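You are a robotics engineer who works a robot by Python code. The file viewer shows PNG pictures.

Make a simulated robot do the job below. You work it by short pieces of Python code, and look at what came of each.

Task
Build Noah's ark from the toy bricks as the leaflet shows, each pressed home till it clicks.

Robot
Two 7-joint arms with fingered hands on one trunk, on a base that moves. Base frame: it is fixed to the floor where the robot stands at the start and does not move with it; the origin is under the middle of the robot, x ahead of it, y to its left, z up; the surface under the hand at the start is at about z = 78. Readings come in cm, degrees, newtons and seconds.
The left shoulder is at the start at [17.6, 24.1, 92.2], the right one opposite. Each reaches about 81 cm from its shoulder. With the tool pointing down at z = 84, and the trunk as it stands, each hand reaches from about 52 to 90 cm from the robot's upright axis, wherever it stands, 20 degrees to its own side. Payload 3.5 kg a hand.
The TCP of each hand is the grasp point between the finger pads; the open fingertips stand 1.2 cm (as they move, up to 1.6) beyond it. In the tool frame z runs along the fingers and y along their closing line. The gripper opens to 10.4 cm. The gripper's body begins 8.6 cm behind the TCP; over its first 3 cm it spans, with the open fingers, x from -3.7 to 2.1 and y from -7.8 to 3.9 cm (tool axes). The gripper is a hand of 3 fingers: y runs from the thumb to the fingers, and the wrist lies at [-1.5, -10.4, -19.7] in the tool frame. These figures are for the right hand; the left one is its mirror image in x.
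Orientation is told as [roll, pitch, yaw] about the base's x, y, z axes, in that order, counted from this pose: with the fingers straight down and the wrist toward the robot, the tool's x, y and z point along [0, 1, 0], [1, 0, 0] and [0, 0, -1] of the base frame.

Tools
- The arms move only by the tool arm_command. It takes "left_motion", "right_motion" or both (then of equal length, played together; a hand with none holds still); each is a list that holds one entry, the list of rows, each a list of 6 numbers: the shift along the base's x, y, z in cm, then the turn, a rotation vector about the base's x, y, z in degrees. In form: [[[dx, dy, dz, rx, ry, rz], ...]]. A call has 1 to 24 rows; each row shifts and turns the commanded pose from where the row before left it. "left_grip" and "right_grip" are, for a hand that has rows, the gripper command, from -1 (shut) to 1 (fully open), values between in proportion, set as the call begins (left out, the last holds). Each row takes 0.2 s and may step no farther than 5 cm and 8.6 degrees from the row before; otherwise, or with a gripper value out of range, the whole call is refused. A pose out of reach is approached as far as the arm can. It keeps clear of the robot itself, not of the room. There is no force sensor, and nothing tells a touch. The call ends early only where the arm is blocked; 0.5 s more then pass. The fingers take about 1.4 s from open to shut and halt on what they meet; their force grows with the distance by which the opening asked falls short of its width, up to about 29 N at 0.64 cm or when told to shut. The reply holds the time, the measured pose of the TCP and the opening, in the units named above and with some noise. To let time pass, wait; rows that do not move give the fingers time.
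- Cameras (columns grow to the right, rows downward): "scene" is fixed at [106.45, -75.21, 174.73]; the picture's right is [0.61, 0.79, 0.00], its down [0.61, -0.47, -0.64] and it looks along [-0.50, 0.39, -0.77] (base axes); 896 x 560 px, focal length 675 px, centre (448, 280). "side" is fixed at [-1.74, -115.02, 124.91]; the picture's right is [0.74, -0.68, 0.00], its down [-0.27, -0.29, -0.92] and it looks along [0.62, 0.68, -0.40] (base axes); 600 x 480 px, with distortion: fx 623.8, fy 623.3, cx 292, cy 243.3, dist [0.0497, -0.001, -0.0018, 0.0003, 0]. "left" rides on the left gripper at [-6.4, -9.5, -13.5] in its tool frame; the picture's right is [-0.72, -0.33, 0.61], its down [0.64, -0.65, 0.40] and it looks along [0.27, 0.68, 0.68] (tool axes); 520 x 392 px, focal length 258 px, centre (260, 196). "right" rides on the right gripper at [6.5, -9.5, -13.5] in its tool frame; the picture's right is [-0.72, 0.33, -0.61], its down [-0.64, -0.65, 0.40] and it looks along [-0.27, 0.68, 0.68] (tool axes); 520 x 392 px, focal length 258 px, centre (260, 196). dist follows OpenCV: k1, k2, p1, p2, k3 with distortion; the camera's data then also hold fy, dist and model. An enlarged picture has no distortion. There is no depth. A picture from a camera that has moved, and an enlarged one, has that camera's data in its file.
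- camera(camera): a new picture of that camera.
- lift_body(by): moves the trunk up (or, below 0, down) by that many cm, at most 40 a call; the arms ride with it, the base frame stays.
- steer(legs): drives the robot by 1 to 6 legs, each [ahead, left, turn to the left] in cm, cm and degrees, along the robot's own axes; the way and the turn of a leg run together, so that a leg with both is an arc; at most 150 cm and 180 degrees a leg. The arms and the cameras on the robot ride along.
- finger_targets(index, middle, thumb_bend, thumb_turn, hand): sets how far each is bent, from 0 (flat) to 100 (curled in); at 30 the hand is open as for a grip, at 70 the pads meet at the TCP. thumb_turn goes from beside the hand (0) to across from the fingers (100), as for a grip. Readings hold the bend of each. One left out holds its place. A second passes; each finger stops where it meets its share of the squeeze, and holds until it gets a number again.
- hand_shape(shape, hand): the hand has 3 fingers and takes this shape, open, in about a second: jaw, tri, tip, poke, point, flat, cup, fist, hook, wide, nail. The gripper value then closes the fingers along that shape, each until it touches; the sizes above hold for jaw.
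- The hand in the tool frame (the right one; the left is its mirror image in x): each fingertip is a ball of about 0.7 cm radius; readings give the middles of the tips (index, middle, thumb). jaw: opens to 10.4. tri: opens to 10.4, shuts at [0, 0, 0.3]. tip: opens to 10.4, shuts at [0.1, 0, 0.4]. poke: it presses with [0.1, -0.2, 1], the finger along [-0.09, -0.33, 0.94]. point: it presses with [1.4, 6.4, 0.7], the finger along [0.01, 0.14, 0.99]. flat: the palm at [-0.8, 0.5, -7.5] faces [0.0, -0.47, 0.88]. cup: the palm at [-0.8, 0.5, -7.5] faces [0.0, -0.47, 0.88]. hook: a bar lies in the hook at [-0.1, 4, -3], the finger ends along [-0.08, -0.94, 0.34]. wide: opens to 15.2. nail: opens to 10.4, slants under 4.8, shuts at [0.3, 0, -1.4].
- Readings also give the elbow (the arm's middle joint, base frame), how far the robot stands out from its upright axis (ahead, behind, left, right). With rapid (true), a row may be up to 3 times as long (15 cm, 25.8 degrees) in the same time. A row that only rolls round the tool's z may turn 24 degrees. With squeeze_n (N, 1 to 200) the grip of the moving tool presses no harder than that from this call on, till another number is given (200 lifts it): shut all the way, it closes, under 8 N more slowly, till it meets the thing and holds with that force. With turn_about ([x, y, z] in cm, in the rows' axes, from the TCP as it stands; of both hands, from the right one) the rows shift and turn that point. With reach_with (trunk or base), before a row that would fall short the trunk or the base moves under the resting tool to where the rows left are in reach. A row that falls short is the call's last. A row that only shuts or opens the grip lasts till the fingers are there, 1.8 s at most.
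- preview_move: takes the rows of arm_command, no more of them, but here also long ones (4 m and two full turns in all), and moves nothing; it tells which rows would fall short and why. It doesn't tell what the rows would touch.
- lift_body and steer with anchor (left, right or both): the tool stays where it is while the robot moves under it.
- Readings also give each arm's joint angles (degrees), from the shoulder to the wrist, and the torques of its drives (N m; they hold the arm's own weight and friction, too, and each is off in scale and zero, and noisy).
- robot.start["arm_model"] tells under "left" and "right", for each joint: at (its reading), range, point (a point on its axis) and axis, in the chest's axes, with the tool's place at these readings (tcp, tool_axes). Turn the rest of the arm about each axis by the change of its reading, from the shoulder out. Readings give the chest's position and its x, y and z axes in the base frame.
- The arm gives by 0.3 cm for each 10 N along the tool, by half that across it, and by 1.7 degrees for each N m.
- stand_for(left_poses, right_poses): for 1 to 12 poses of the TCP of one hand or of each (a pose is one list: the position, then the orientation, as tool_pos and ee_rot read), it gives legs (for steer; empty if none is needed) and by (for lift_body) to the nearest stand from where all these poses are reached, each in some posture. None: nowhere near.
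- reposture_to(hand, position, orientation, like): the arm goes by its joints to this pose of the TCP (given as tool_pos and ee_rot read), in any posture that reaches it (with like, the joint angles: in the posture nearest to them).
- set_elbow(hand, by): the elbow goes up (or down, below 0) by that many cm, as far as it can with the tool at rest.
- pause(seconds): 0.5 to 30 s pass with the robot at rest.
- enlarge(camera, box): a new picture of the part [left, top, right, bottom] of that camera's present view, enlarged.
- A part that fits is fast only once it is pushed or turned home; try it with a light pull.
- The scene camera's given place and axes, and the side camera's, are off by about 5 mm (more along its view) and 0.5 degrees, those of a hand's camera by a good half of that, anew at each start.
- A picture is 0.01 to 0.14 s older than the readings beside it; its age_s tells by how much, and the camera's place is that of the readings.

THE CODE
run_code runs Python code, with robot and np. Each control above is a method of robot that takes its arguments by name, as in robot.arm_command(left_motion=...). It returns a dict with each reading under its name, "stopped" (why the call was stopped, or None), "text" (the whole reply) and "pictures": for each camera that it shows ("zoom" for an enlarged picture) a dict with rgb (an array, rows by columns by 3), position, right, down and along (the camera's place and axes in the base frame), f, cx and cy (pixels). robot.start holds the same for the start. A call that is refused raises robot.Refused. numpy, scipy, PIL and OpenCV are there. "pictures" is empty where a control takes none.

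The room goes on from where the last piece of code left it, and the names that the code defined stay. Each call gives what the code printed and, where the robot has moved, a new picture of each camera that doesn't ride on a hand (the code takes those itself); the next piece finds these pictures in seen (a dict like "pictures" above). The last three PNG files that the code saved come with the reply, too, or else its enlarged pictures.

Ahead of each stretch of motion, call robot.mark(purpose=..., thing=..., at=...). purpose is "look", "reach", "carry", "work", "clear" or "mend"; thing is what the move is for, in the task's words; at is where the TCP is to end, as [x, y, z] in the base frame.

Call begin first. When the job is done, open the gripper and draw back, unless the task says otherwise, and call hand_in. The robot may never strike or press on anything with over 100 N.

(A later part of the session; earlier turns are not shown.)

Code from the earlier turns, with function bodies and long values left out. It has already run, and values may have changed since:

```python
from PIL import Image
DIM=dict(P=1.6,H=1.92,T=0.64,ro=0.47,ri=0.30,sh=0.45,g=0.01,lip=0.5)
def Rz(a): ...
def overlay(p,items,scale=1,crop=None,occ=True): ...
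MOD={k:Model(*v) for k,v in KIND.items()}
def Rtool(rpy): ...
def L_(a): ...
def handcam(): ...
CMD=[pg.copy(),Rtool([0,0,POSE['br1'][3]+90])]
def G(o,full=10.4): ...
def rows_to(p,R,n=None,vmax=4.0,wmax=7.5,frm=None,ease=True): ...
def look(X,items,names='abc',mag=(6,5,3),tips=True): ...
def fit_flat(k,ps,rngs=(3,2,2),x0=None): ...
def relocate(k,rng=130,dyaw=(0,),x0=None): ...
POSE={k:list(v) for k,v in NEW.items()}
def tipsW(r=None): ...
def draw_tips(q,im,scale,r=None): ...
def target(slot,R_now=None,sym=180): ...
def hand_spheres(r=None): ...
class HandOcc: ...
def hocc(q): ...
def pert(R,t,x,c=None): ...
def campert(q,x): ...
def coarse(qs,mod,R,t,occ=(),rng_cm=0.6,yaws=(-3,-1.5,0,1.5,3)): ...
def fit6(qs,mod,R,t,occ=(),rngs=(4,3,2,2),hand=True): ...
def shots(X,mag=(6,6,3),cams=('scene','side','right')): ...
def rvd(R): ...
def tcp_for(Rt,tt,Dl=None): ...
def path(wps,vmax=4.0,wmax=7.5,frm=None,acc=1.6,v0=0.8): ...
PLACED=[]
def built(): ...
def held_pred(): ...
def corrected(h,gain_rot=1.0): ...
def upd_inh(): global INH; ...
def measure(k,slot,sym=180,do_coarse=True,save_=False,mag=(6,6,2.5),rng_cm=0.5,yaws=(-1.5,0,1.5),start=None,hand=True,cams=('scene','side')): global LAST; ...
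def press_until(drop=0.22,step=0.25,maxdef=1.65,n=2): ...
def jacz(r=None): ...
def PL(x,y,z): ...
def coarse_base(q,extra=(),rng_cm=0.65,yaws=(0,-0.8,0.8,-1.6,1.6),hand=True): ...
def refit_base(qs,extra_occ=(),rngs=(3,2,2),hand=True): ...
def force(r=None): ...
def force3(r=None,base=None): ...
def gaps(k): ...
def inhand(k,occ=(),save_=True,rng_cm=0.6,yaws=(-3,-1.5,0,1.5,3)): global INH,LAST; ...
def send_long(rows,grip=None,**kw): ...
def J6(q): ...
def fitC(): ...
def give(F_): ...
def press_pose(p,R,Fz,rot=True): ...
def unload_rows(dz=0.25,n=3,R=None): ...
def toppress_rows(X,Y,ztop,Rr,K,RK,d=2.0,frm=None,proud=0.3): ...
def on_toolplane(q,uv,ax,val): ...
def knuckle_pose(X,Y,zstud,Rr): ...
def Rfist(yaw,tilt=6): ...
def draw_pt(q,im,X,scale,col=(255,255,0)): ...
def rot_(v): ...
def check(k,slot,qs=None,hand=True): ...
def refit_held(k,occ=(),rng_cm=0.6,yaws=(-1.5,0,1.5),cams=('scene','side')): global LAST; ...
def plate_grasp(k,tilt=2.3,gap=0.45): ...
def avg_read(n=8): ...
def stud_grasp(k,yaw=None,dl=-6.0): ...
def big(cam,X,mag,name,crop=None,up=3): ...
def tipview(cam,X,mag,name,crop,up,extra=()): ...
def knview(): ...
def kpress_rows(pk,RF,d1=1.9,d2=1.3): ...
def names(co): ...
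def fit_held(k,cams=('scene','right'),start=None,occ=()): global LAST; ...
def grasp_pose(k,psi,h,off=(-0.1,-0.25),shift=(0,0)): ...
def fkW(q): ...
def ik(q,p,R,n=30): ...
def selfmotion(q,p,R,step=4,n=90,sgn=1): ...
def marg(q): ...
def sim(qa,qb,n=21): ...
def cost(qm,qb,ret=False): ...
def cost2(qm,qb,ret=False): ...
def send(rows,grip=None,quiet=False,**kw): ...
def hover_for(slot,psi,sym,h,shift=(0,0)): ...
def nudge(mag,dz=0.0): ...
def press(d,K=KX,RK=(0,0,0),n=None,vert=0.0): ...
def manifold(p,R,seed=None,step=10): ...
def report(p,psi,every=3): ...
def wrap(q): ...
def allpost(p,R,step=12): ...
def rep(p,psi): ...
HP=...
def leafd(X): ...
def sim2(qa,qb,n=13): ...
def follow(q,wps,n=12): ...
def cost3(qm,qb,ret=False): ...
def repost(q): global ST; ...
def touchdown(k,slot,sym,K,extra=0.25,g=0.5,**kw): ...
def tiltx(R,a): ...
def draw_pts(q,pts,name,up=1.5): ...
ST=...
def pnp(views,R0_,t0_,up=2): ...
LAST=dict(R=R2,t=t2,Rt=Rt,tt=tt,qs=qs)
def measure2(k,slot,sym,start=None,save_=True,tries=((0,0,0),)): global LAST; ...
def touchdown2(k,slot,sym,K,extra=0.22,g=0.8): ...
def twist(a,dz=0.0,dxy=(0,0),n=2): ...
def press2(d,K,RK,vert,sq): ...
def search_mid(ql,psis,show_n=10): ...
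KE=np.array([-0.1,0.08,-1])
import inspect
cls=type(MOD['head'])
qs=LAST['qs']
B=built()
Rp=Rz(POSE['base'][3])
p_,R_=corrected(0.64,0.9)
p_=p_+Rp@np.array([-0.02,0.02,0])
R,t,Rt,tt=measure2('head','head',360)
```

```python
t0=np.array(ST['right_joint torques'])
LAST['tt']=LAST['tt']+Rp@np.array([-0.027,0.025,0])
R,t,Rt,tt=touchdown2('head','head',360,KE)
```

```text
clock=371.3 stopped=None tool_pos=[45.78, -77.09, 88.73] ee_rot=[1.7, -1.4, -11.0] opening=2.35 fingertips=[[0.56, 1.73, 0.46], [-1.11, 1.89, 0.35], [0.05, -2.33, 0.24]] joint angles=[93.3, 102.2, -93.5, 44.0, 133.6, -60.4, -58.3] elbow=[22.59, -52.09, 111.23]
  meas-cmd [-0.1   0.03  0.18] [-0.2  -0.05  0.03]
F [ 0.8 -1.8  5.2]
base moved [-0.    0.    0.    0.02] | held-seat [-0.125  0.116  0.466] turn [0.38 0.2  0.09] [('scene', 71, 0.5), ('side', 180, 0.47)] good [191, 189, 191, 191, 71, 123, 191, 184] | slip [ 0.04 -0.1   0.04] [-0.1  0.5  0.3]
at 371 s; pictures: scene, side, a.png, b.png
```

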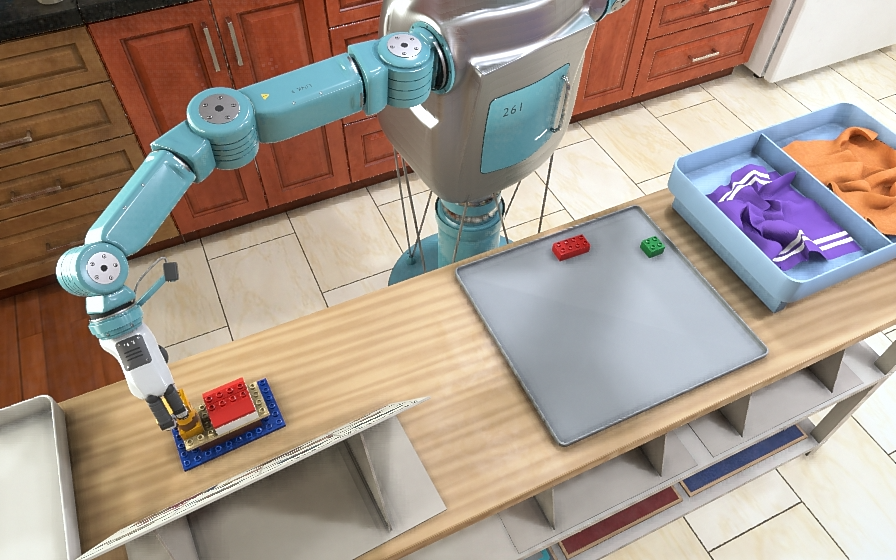

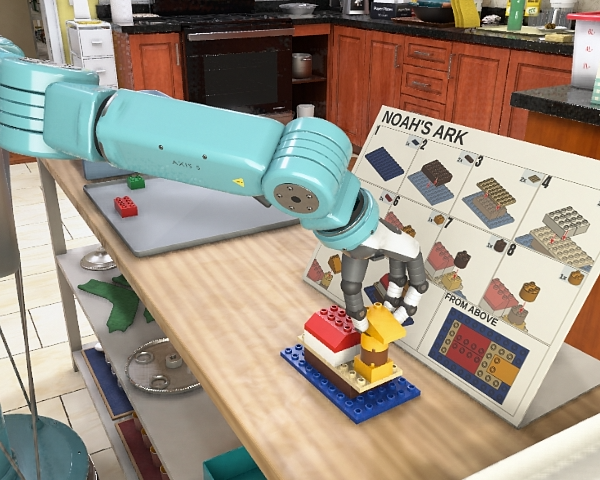

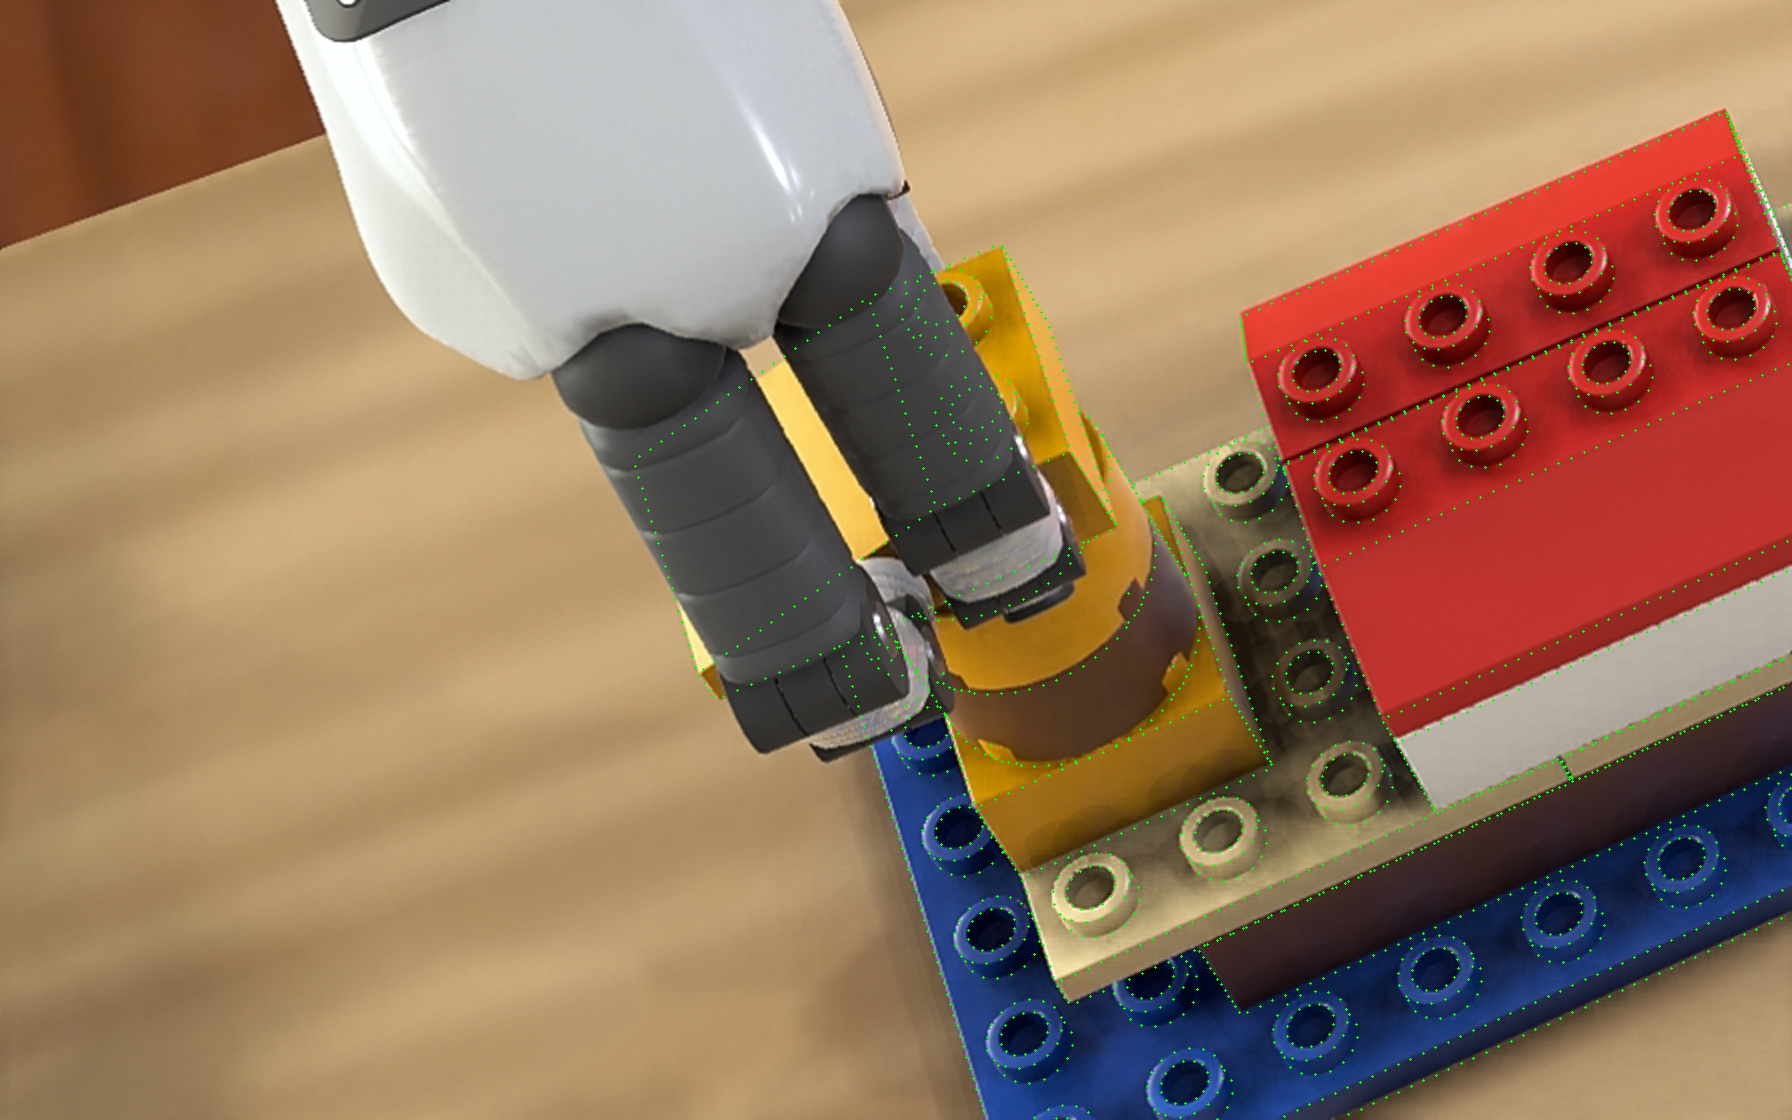

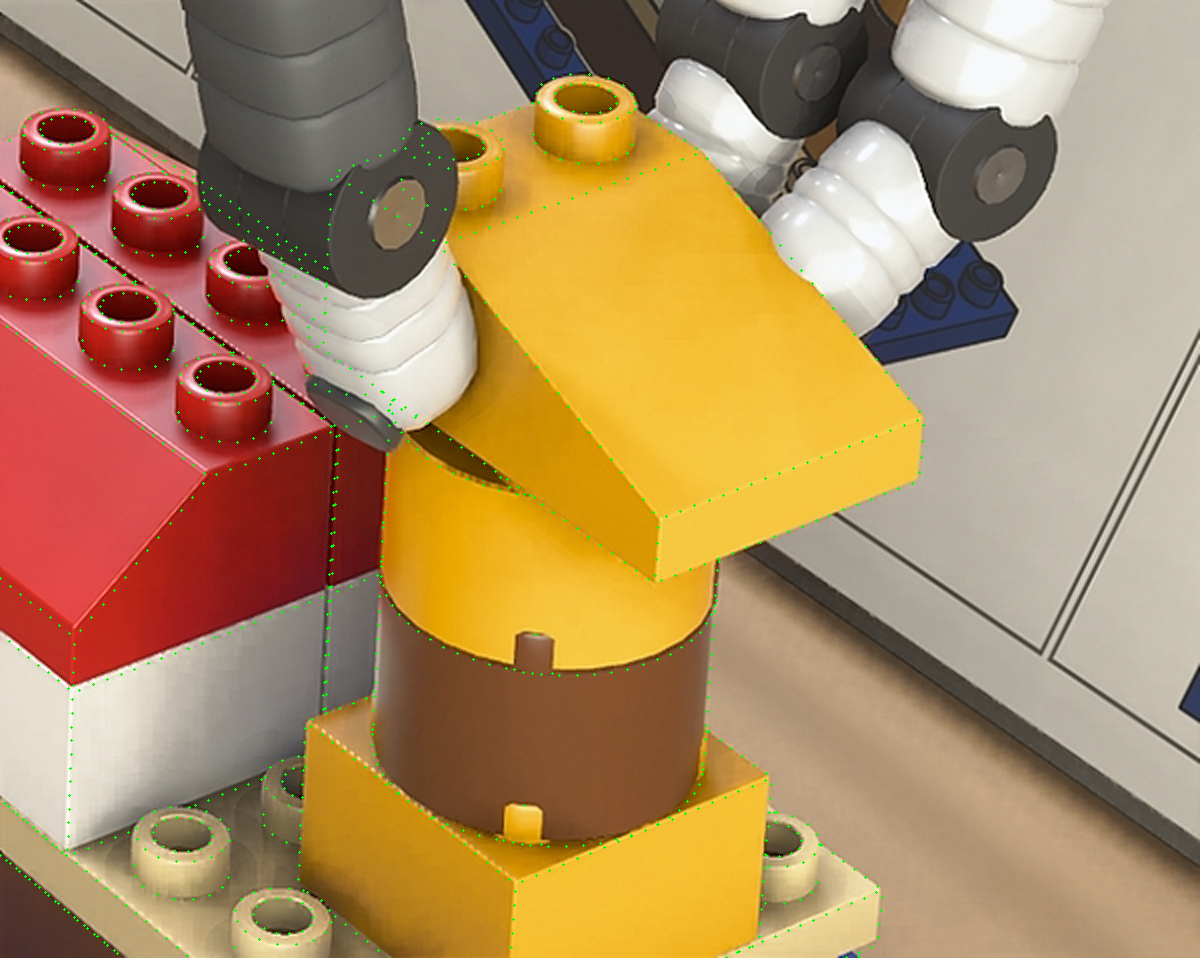

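```python
e=Rp.T@(LAST['t']-LAST['tt'])-np.array([-0.027,0.025,0]); e[2]=0; print(e)
u=-Rp@e; print(u)
p1=CMD[0]+0.55*u+[0,0,0.12]; p2=CMD[0]+1.1*u+[0,0,0.06]; p3=CMD[0]+1.1*u+[0,0,-0.05]
send(rows_to(p1,CMD[1],n=1,ease=False)+rows_to(p2,CMD[1],n=1,frm=(p1,CMD[1]),ease=False)+rows_to(p3,CMD[1],n=1,frm=(p2,CMD[1]),ease=False))
print('F',force3()[0]); R,t,Rt,tt=measure2('head','head',360)
```

```text
[-0.09815832  0.09072845  0.        ]
[0.10570099 0.08181692 0.        ]
clock=372.0 stopped=None tool_pos=[45.99, -77.11, 88.7] ee_rot=[1.7, -1.2, -10.7] opening=2.35 fingertips=[[0.56, 1.73, 0.46], [-1.11, 1.89, 0.35], [0.11, -2.29, 0.29]] joint angles=[93.2, 102.3, -93.4, 44.5, 133.3, -60.2, -57.9] elbow=[22.86, -52.03, 111.05]
  meas-cmd [-0.   -0.08  0.2 ] [-0.16  0.14  0.33]
F [-0.2 -1.2  3. ]
base moved [-0.01  0.03  0.   -0.31] | held-seat [-0.025  0.053  0.401] turn [ 0.36  1.17 -0.29] [('scene', 70, 0.48), ('side', 171, 0.48)] good [88, 184, 184, 185, 81, 135, 183, 118] | slip [-0.17  0.15 -0.04] [-1.  -0.1 -1. ]
at 372 s; pictures: scene, side, a.png, b.png
```

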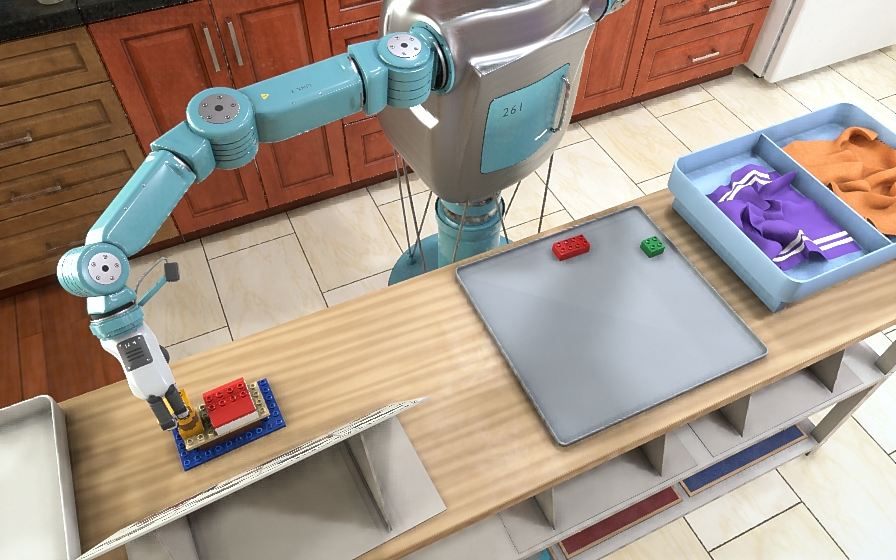

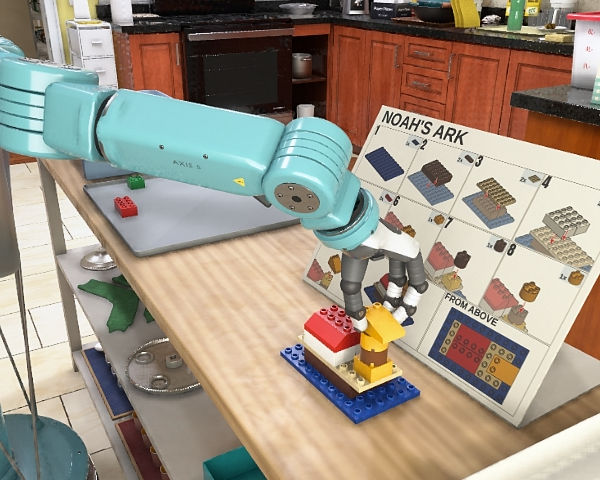

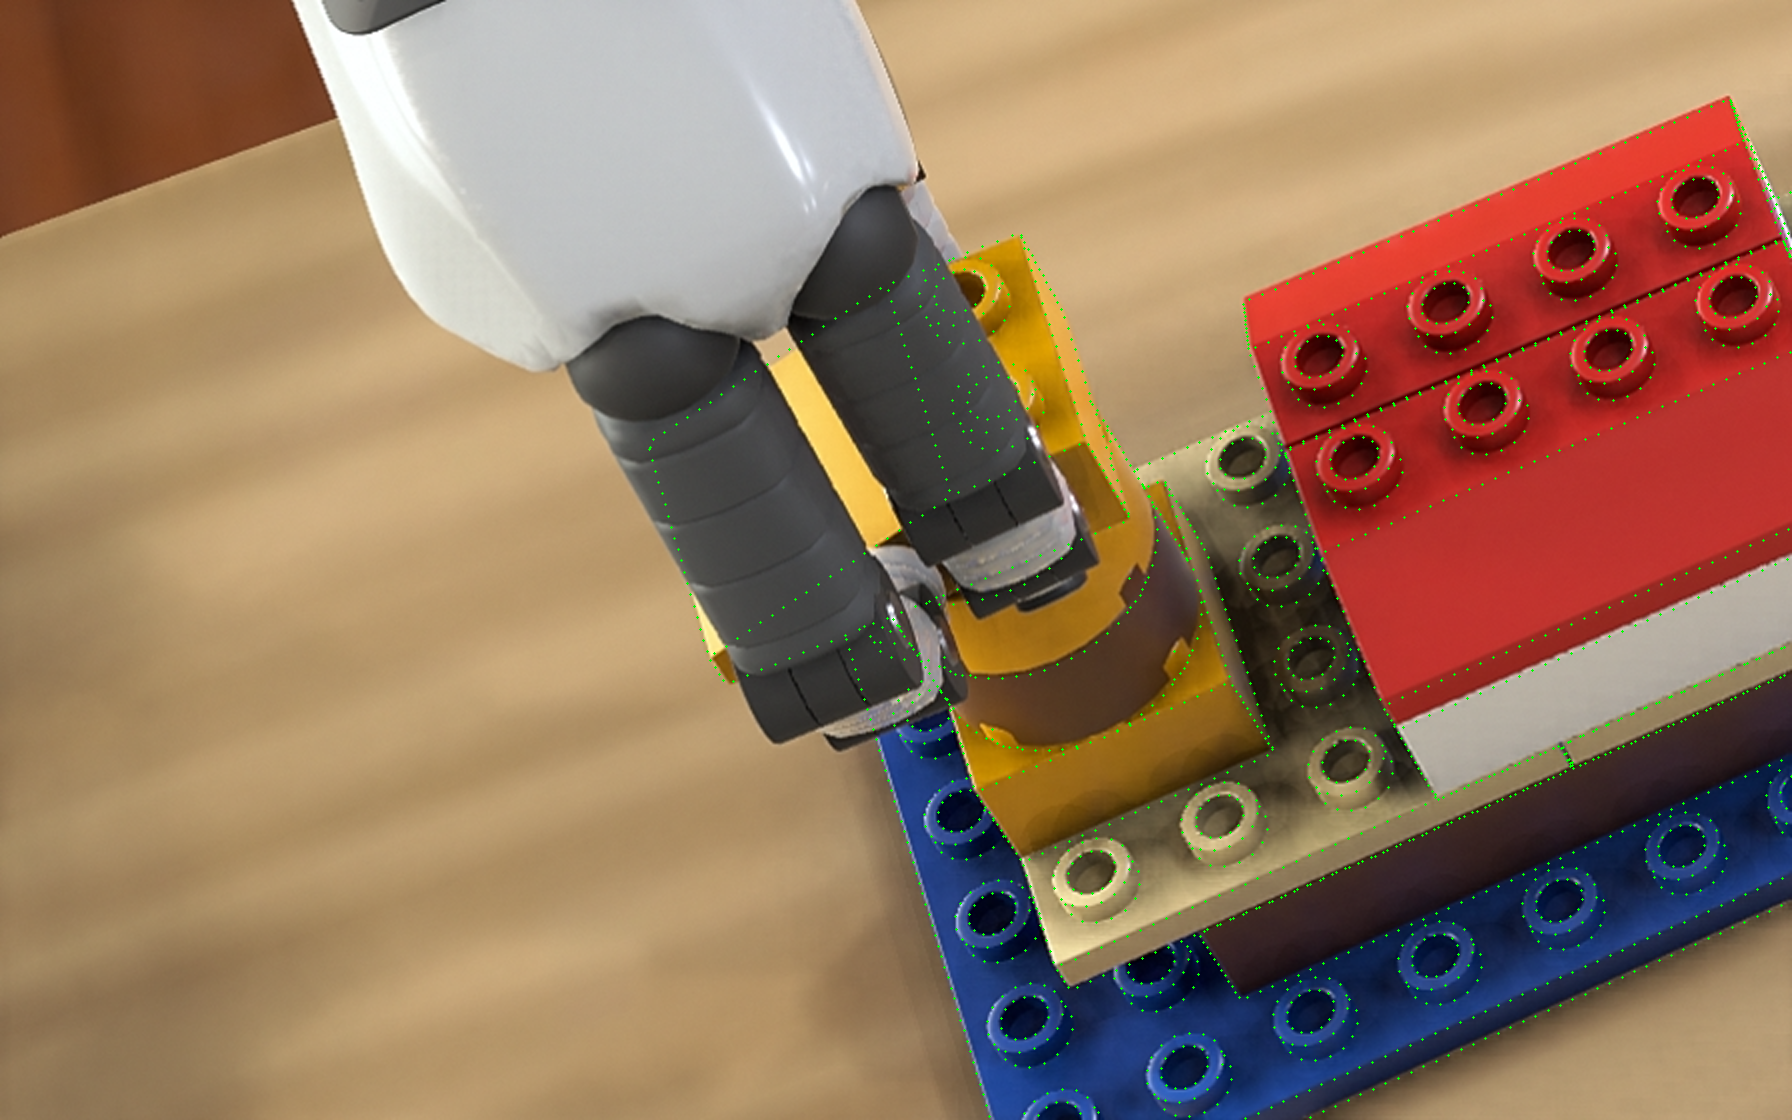

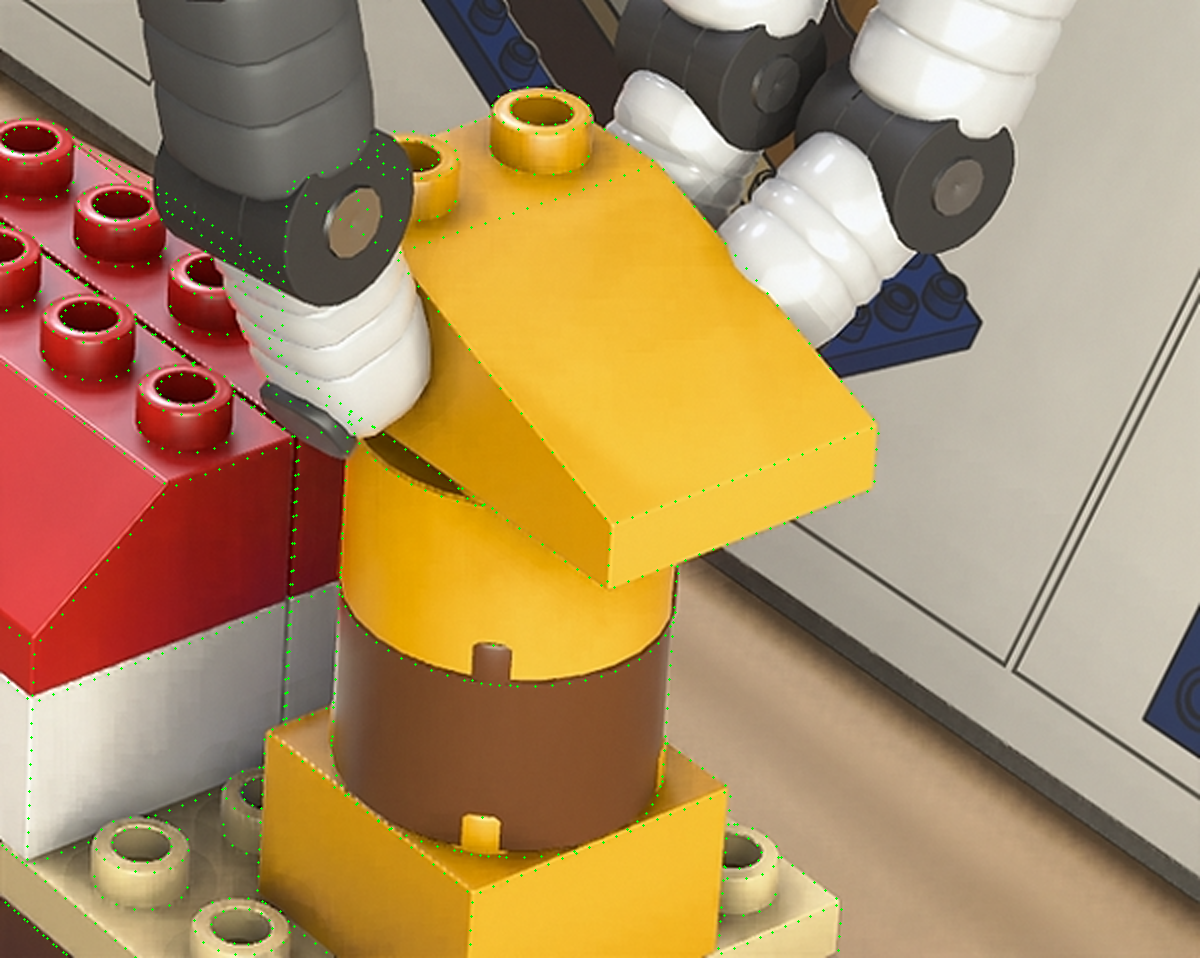

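```python
robot.mark(purpose='work',thing='yellow slope (giraffe head)',at=L_(CMD[0]+[0,0,-0.3]))
PRE=(CMD[0].copy(),CMD[1].copy())
press2(0.9,KE,(0.3,0.8,0.2),0.5,24)
R,t,Rt,tt=measure2('head','head',360)
```

```text
clock=373.5 stopped=None tool_pos=[46.02, -76.86, 88.22] ee_rot=[2.0, -1.2, -11.0] opening=2.3 fingertips=[[0.54, 1.65, 0.42], [-1.16, 1.82, 0.27], [-0.07, -2.4, 0.26]] joint angles=[93.5, 101.5, -95.7, 43.5, 135.2, -59.6, -58.6] elbow=[23.11, -52.57, 110.89]
  meas-cmd [0.12 0.1  1.12] [-0.14 -0.63 -0.15]
F [-1.6 -0.7 24.4]
base moved [0.01 0.04 0.   0.02] | held-seat [-0.024  0.041  0.043] turn [0.45 0.63 0.07] [('scene', 57, 0.49), ('side', 176, 0.37)] good [91, 188, 188, 188, 188, 186] | slip [ 0.   -0.22  0.13] [0.3 0.  0.7]
at 373 s; pictures: scene, side, a.png, b.png
```

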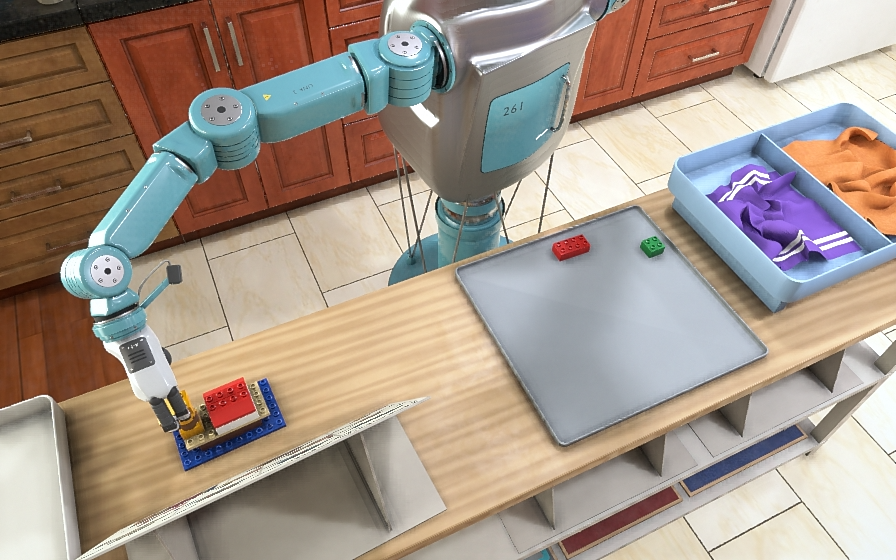

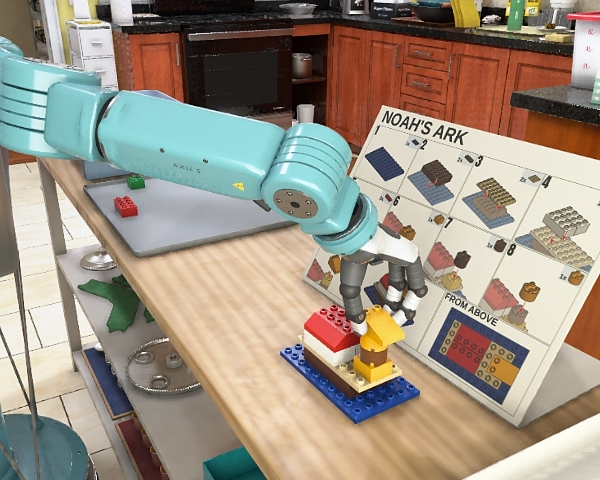

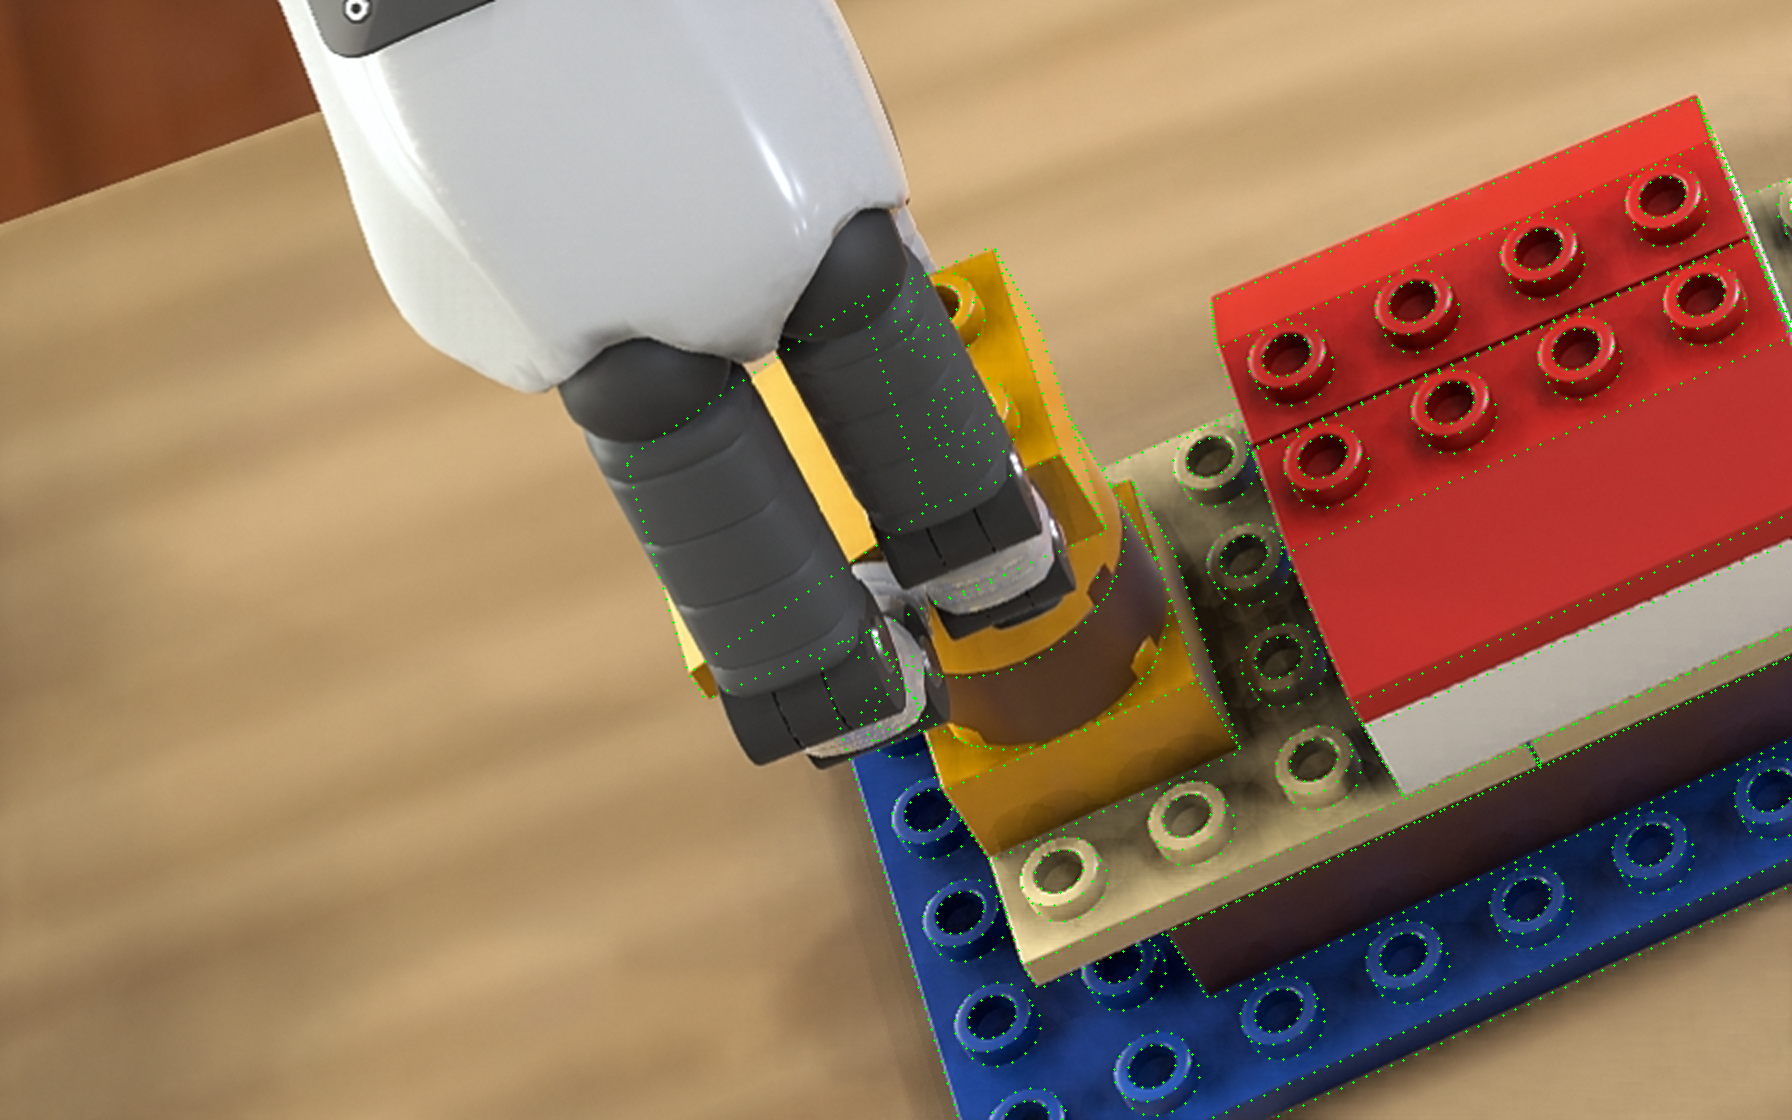

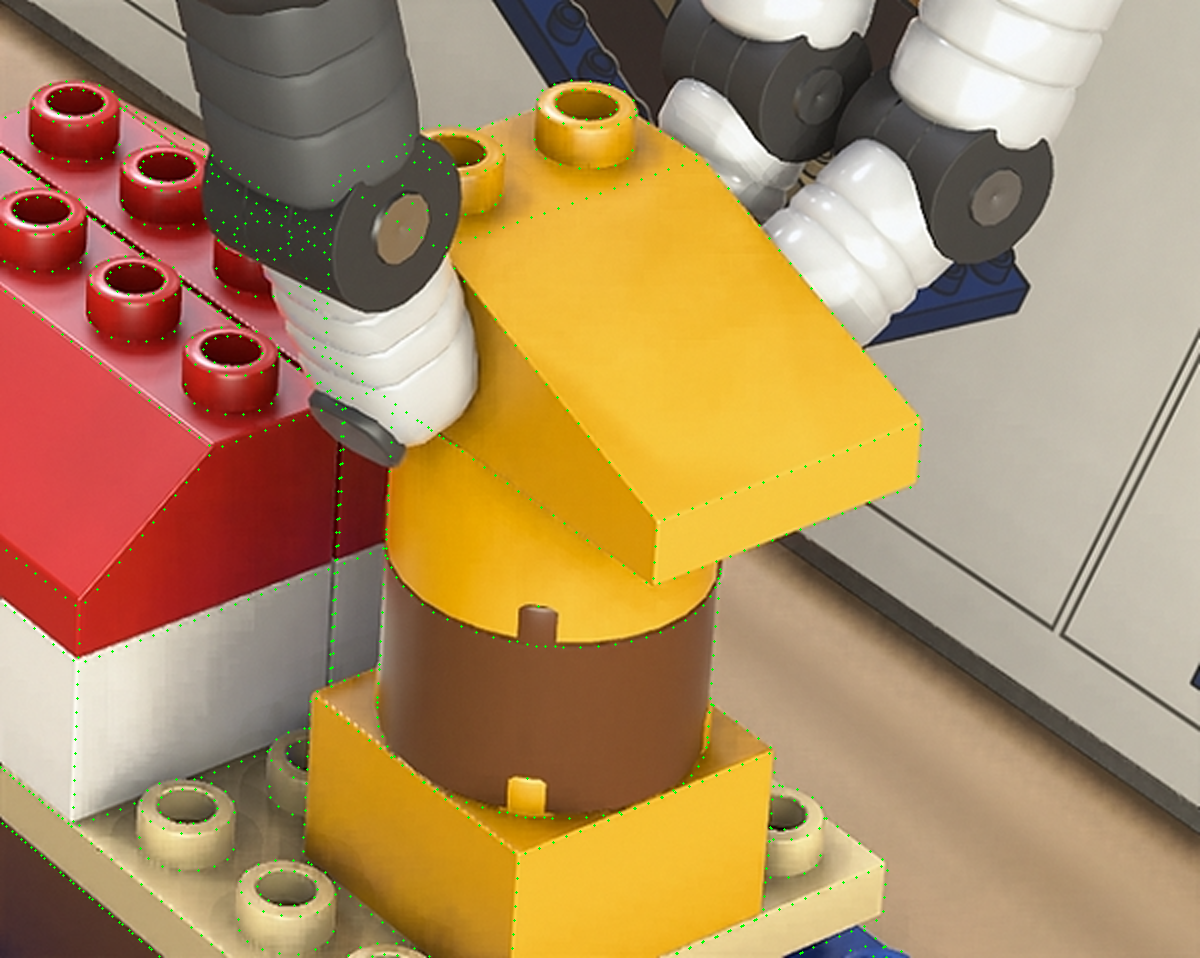

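```python
PLACED.append(('head','head'))
p0=np.array([PRE[0][0],PRE[0][1],88.27]); print(PRE[0])
robot.mark(purpose='work',thing='yellow slope (giraffe head), light pull',at=L_(p0+[0,0,0.3]))
send(rows_to(p0,PRE[1],n=4,ease=False)+rows_to(p0+[0,0,0.3],PRE[1],n=2,frm=(p0,PRE[1]),ease=False)); print('F',force3()[0])
qs=shots(target('rb')[1]+[0,1.5,0],(5,4,2.5),('scene','side')); B=built(); Rp=Rz(POSE['base'][3])
for k,s in (('head','head'),('ry','ry'),('ye','ye')):
    Rt,tt=target(s); best=None
    for h in (0,0.15,0.3):
        R,t,info,sd_=fit6(qs,MOD[k],Rt,tt+[0,0,h],occ=[b for b in B if b[0] is not MOD[k]],rngs=(5,4,3,2,2))
        print(k,h,np.round(Rp.T@(t-tt),3),np.round(Rp.T@rvd(R@Rt.T),2),info)
for q,n in zip(qs,'ab'): Image.fromarray(overlay(q,B,2)).save(n+'.png')
```

```text
[ 45.99241668 -77.02840314  88.49835887]
clock=375.0 stopped=None tool_pos=[45.95, -77.2, 88.52] ee_rot=[1.8, -1.3, -11.0] opening=2.18 fingertips=[[0.54, 1.65, 0.42], [-1.16, 1.82, 0.27], [-0.07, -2.4, 0.26]] joint angles=[93.3, 102.2, -94.0, 44.4, 133.9, -59.9, -58.1] elbow=[22.86, -52.22, 111.21]
  meas-cmd [-0.04 -0.17 -0.05] [-0.08  0.03  0.03]
F [-0.1  0.4 -2.2]
head 0 [-0.032  0.027  0.15 ] [0.46 0.94 0.44] [('scene', 47, 0.73), ('side', 103, 0.67)]
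head 0.15 [ 0.005 -0.137  0.182] [-0.26 -0.21  1.26] [('scene', 42, 0.69), ('side', 145, 0.53)]
head 0.3 [ 0.014 -0.133  0.191] [-0.37 -0.41  1.43] [('scene', 43, 0.74), ('side', 140, 0.5)]
ry 0 [-0.062  0.016  0.148] [ 2.67  0.97 -0.04] [('scene', 19, 0.81), ('side', 18, 0.85)]
ry 0.15 [-0.089 -0.047  0.304] [ 0.03 -4.6  -0.11] [('scene', 23, 0.91), ('side', 21, 0.46)]
ry 0.3 [-0.162 -0.094  0.308] [-2.19 -2.46 -0.12] [('scene', 23, 0.13), ('side', 30, 0.31)]
ye 0 [-0.067  0.109  0.013] [ 0.27  1.3  -0.4 ] [('scene', 69, 0.49), ('side', 76, 0.18)]
ye 0.15 [-0.003  0.023  0.168] [ 0.52 -2.   -1.96] [('scene', 90, 0.56), ('side', 73, 0.93)]
ye 0.3 [-0.03  -0.034  0.255] [0.31 0.82 0.09] [('scene', 90, 0.56), ('side', 69, 0.56)]
at 375 s; pictures: scene, side, a.png, b.png
```

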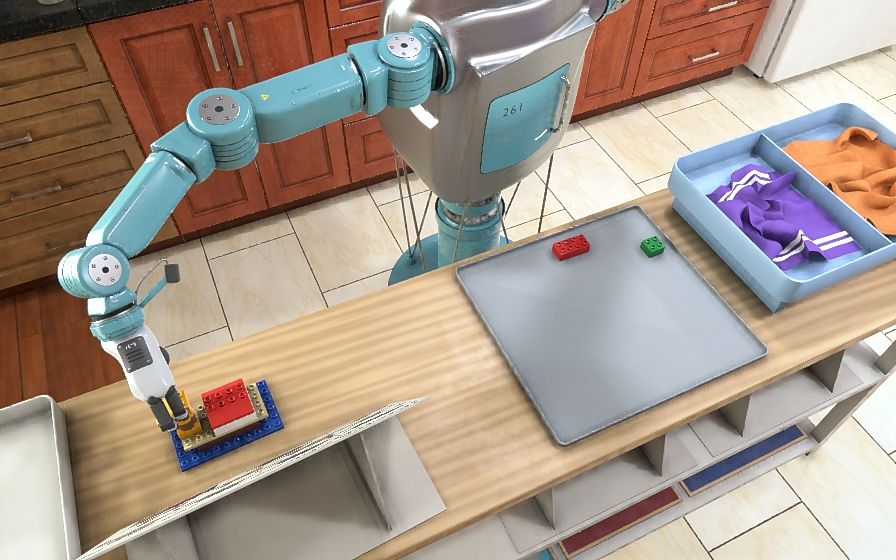

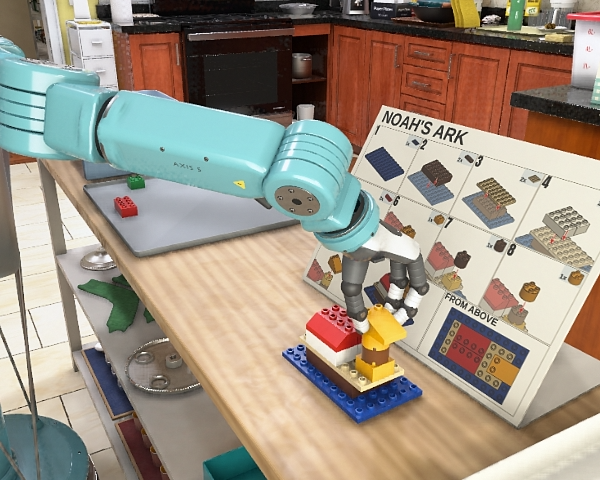

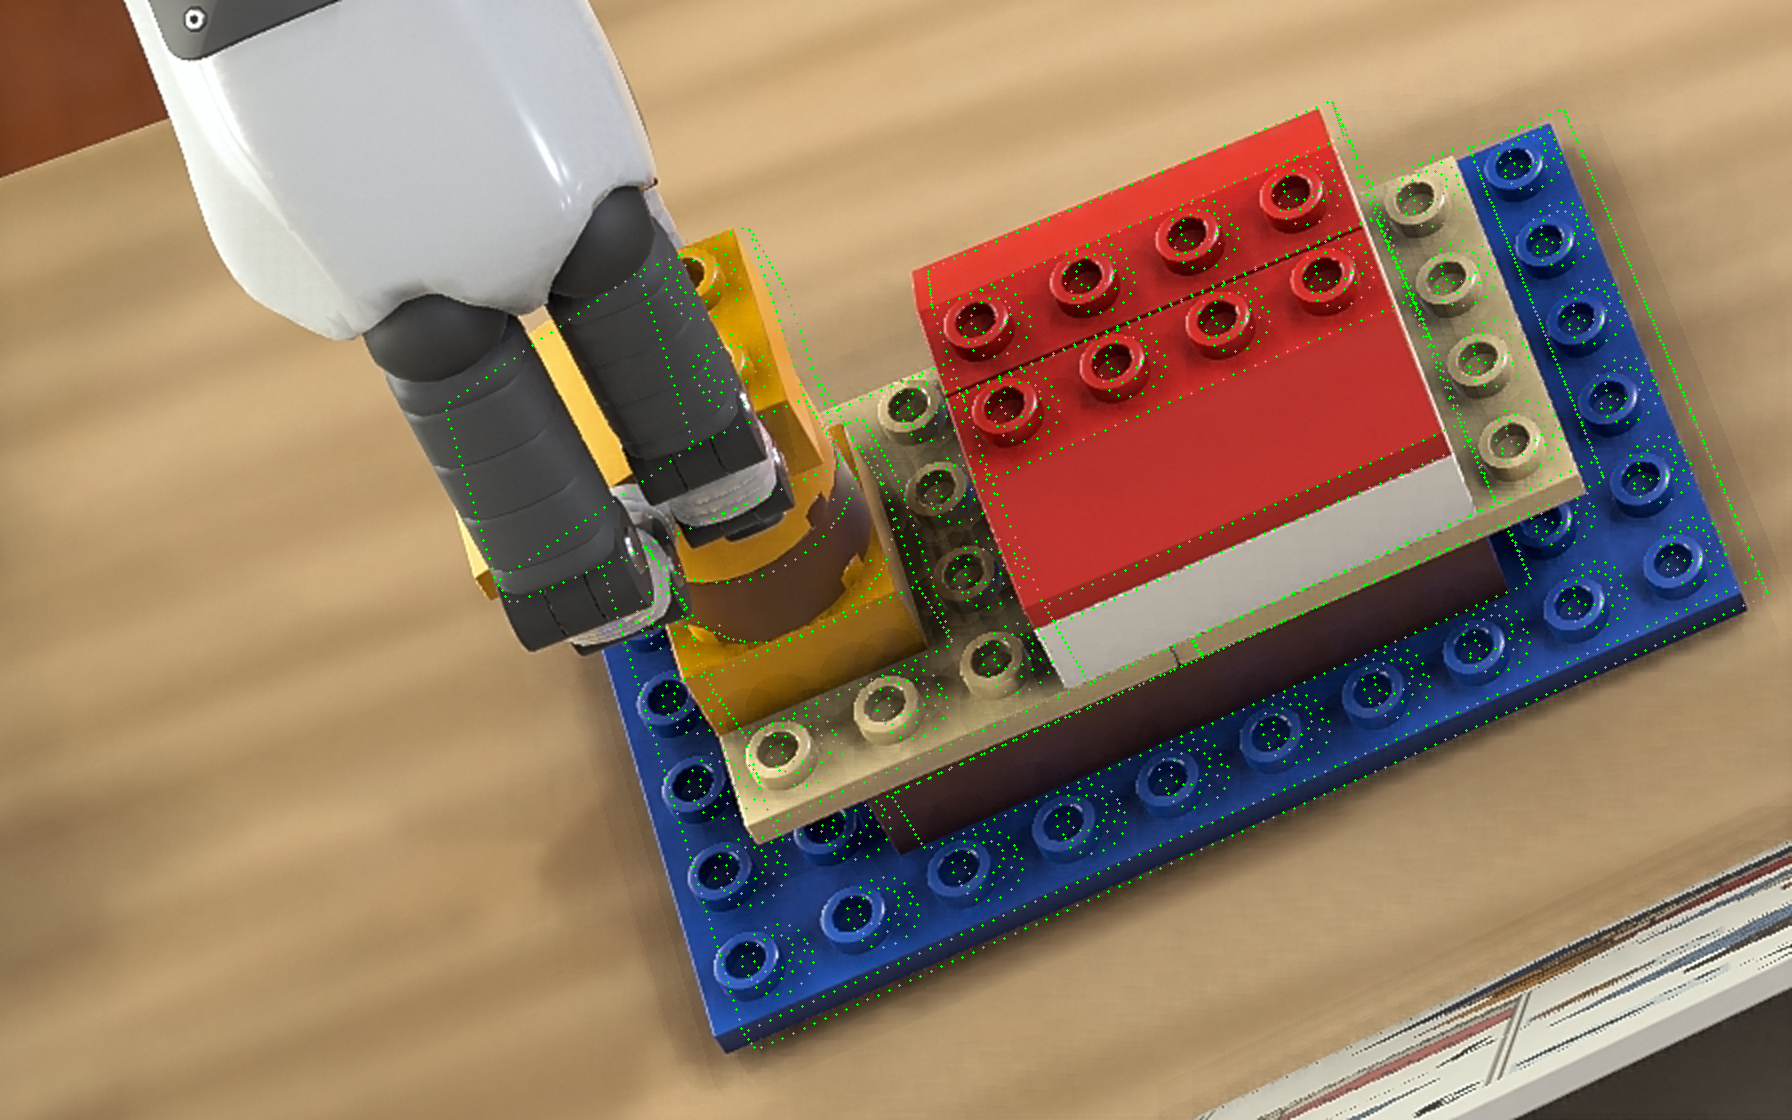

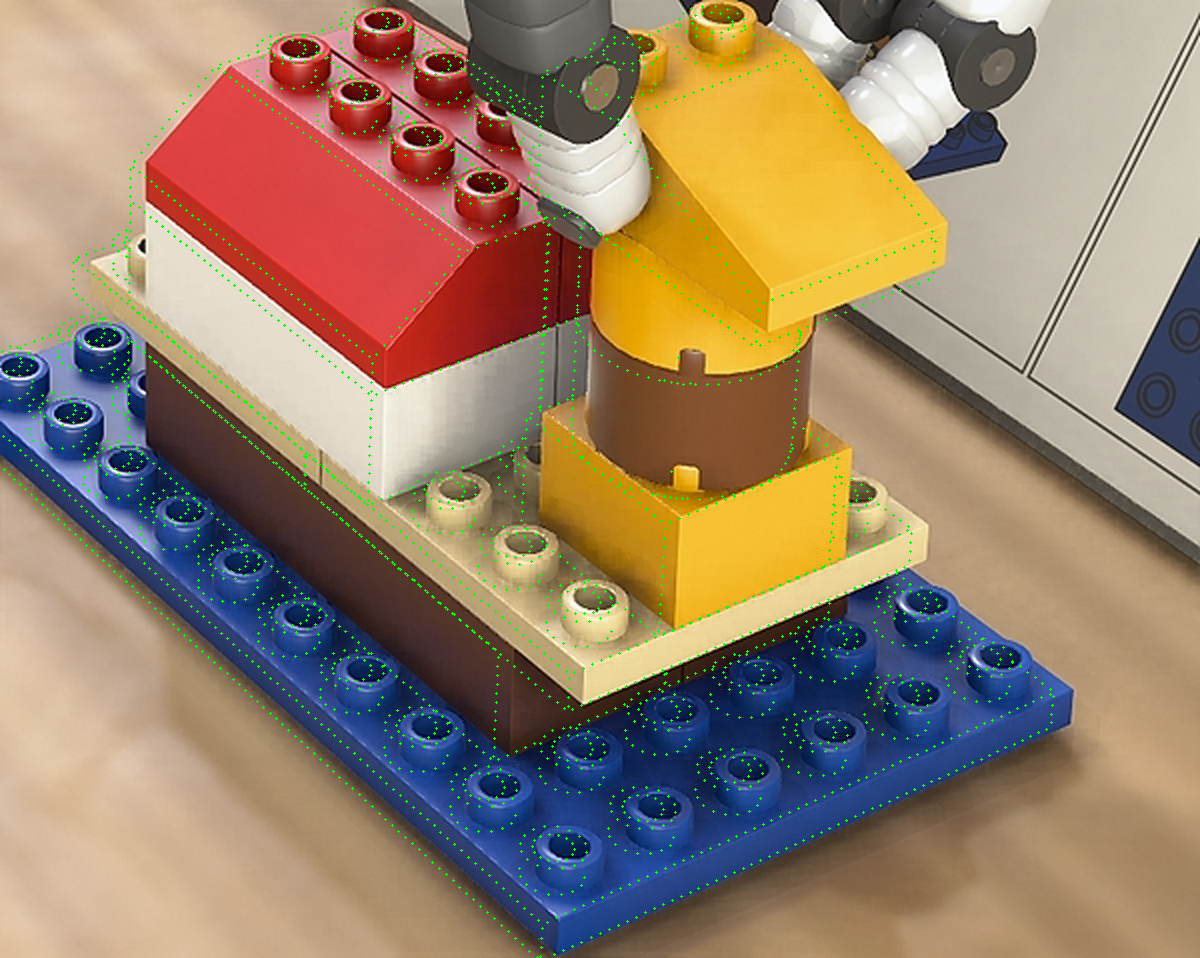

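```python
robot.mark(purpose='clear',thing='yellow slope (giraffe head)',at=[47,-52,99])
send(rows_to(p0+[0,0,-0.04],PRE[1],n=2,ease=False)); print('F',force3()[0])
send([[0]*6],G(5.2))
W=[(CMD[0]+[0,0,6.5],Rtool([0,0,-11])),(np.array([47,-52,99]),Rtool([0,0,5]))]
Q=follow(np.array(ST['right_joint angles']),W,n=3)
ok=True
for q in Q: 
    p_,R_,e=fkW(q); H=HP@R_.T+p_; d=leafd(np.vstack([H,(H[-1]+e)/2])); d[-2:]-=4
    print(np.round(q),np.round(p_),round(marg(q)),round(d.min(),1)); ok&=marg(q)>8 and d.min()>6
if ok and ST['right_opening']>4.4: send(path(W),1)
```

```text
clock=375.7 stopped=None tool_pos=[45.92, -77.04, 88.37] ee_rot=[1.8, -1.5, -11.0] opening=2.18 fingertips=[[0.54, 1.65, 0.42], [-1.16, 1.82, 0.27], [-0.07, -2.4, 0.26]] joint angles=[93.5, 102.1, -94.8, 44.2, 134.6, -59.6, -58.5] elbow=[22.88, -51.8, 111.05]
  meas-cmd [-0.07 -0.01  0.14] [-0.12 -0.17  0.03]
F [-0.9  0.3  2. ]
clock=377.2 stopped=None tool_pos=[45.97, -77.14, 88.22] ee_rot=[1.8, -1.5, -11.0] opening=5.15 fingertips=[[0.67, 3.33, 0.39], [-1.16, 3.27, 0.46], [-0.01, -3.54, 0.35]] joint angles=[93.6, 102.1, -95.0, 44.3, 134.8, -59.4, -58.6] elbow=[22.88, -51.8, 111.05]
  meas-cmd [-0.02 -0.11 -0.01] [-0.12 -0.17  0.03]
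[ 92. 103. -88.  46. 129. -62. -55.] [ 46. -77.  90.] 35 9.3
[ 90. 104. -81.  47. 123. -65. -52.] [ 46. -77.  93.] 41 10.4
[ 88. 104. -74.  47. 118. -68. -49.] [ 46. -77.  95.] 43 11.5
[ 88. 118. -76.  79. 117. -62. -37.] [ 46. -69.  96.] 29 13.0
[ 87. 126. -73. 100. 116. -59. -27.] [ 47. -60.  98.] 21 14.6
[ 86. 130. -68. 118. 114. -57. -18.] [ 47. -52.  99.] 17 16.2
clock=379.8 stopped=None tool_pos=[46.95, -51.84, 98.99] ee_rot=[0.0, -0.1, 4.9] opening=9.63 fingertips=[[0.63, 5.43, 0.41], [-1.11, 5.99, 0.32], [-0.04, -5.91, 0.1]] joint angles=[86.1, 130.5, -68.4, 117.8, 114.3, -57.3, -18.1] elbow=[9.68, -46.73, 116.4]
  meas-cmd [-0.05  0.16 -0.01] [ 0.01 -0.1  -0.1 ]
at 380 s; pictures: scene, side
```

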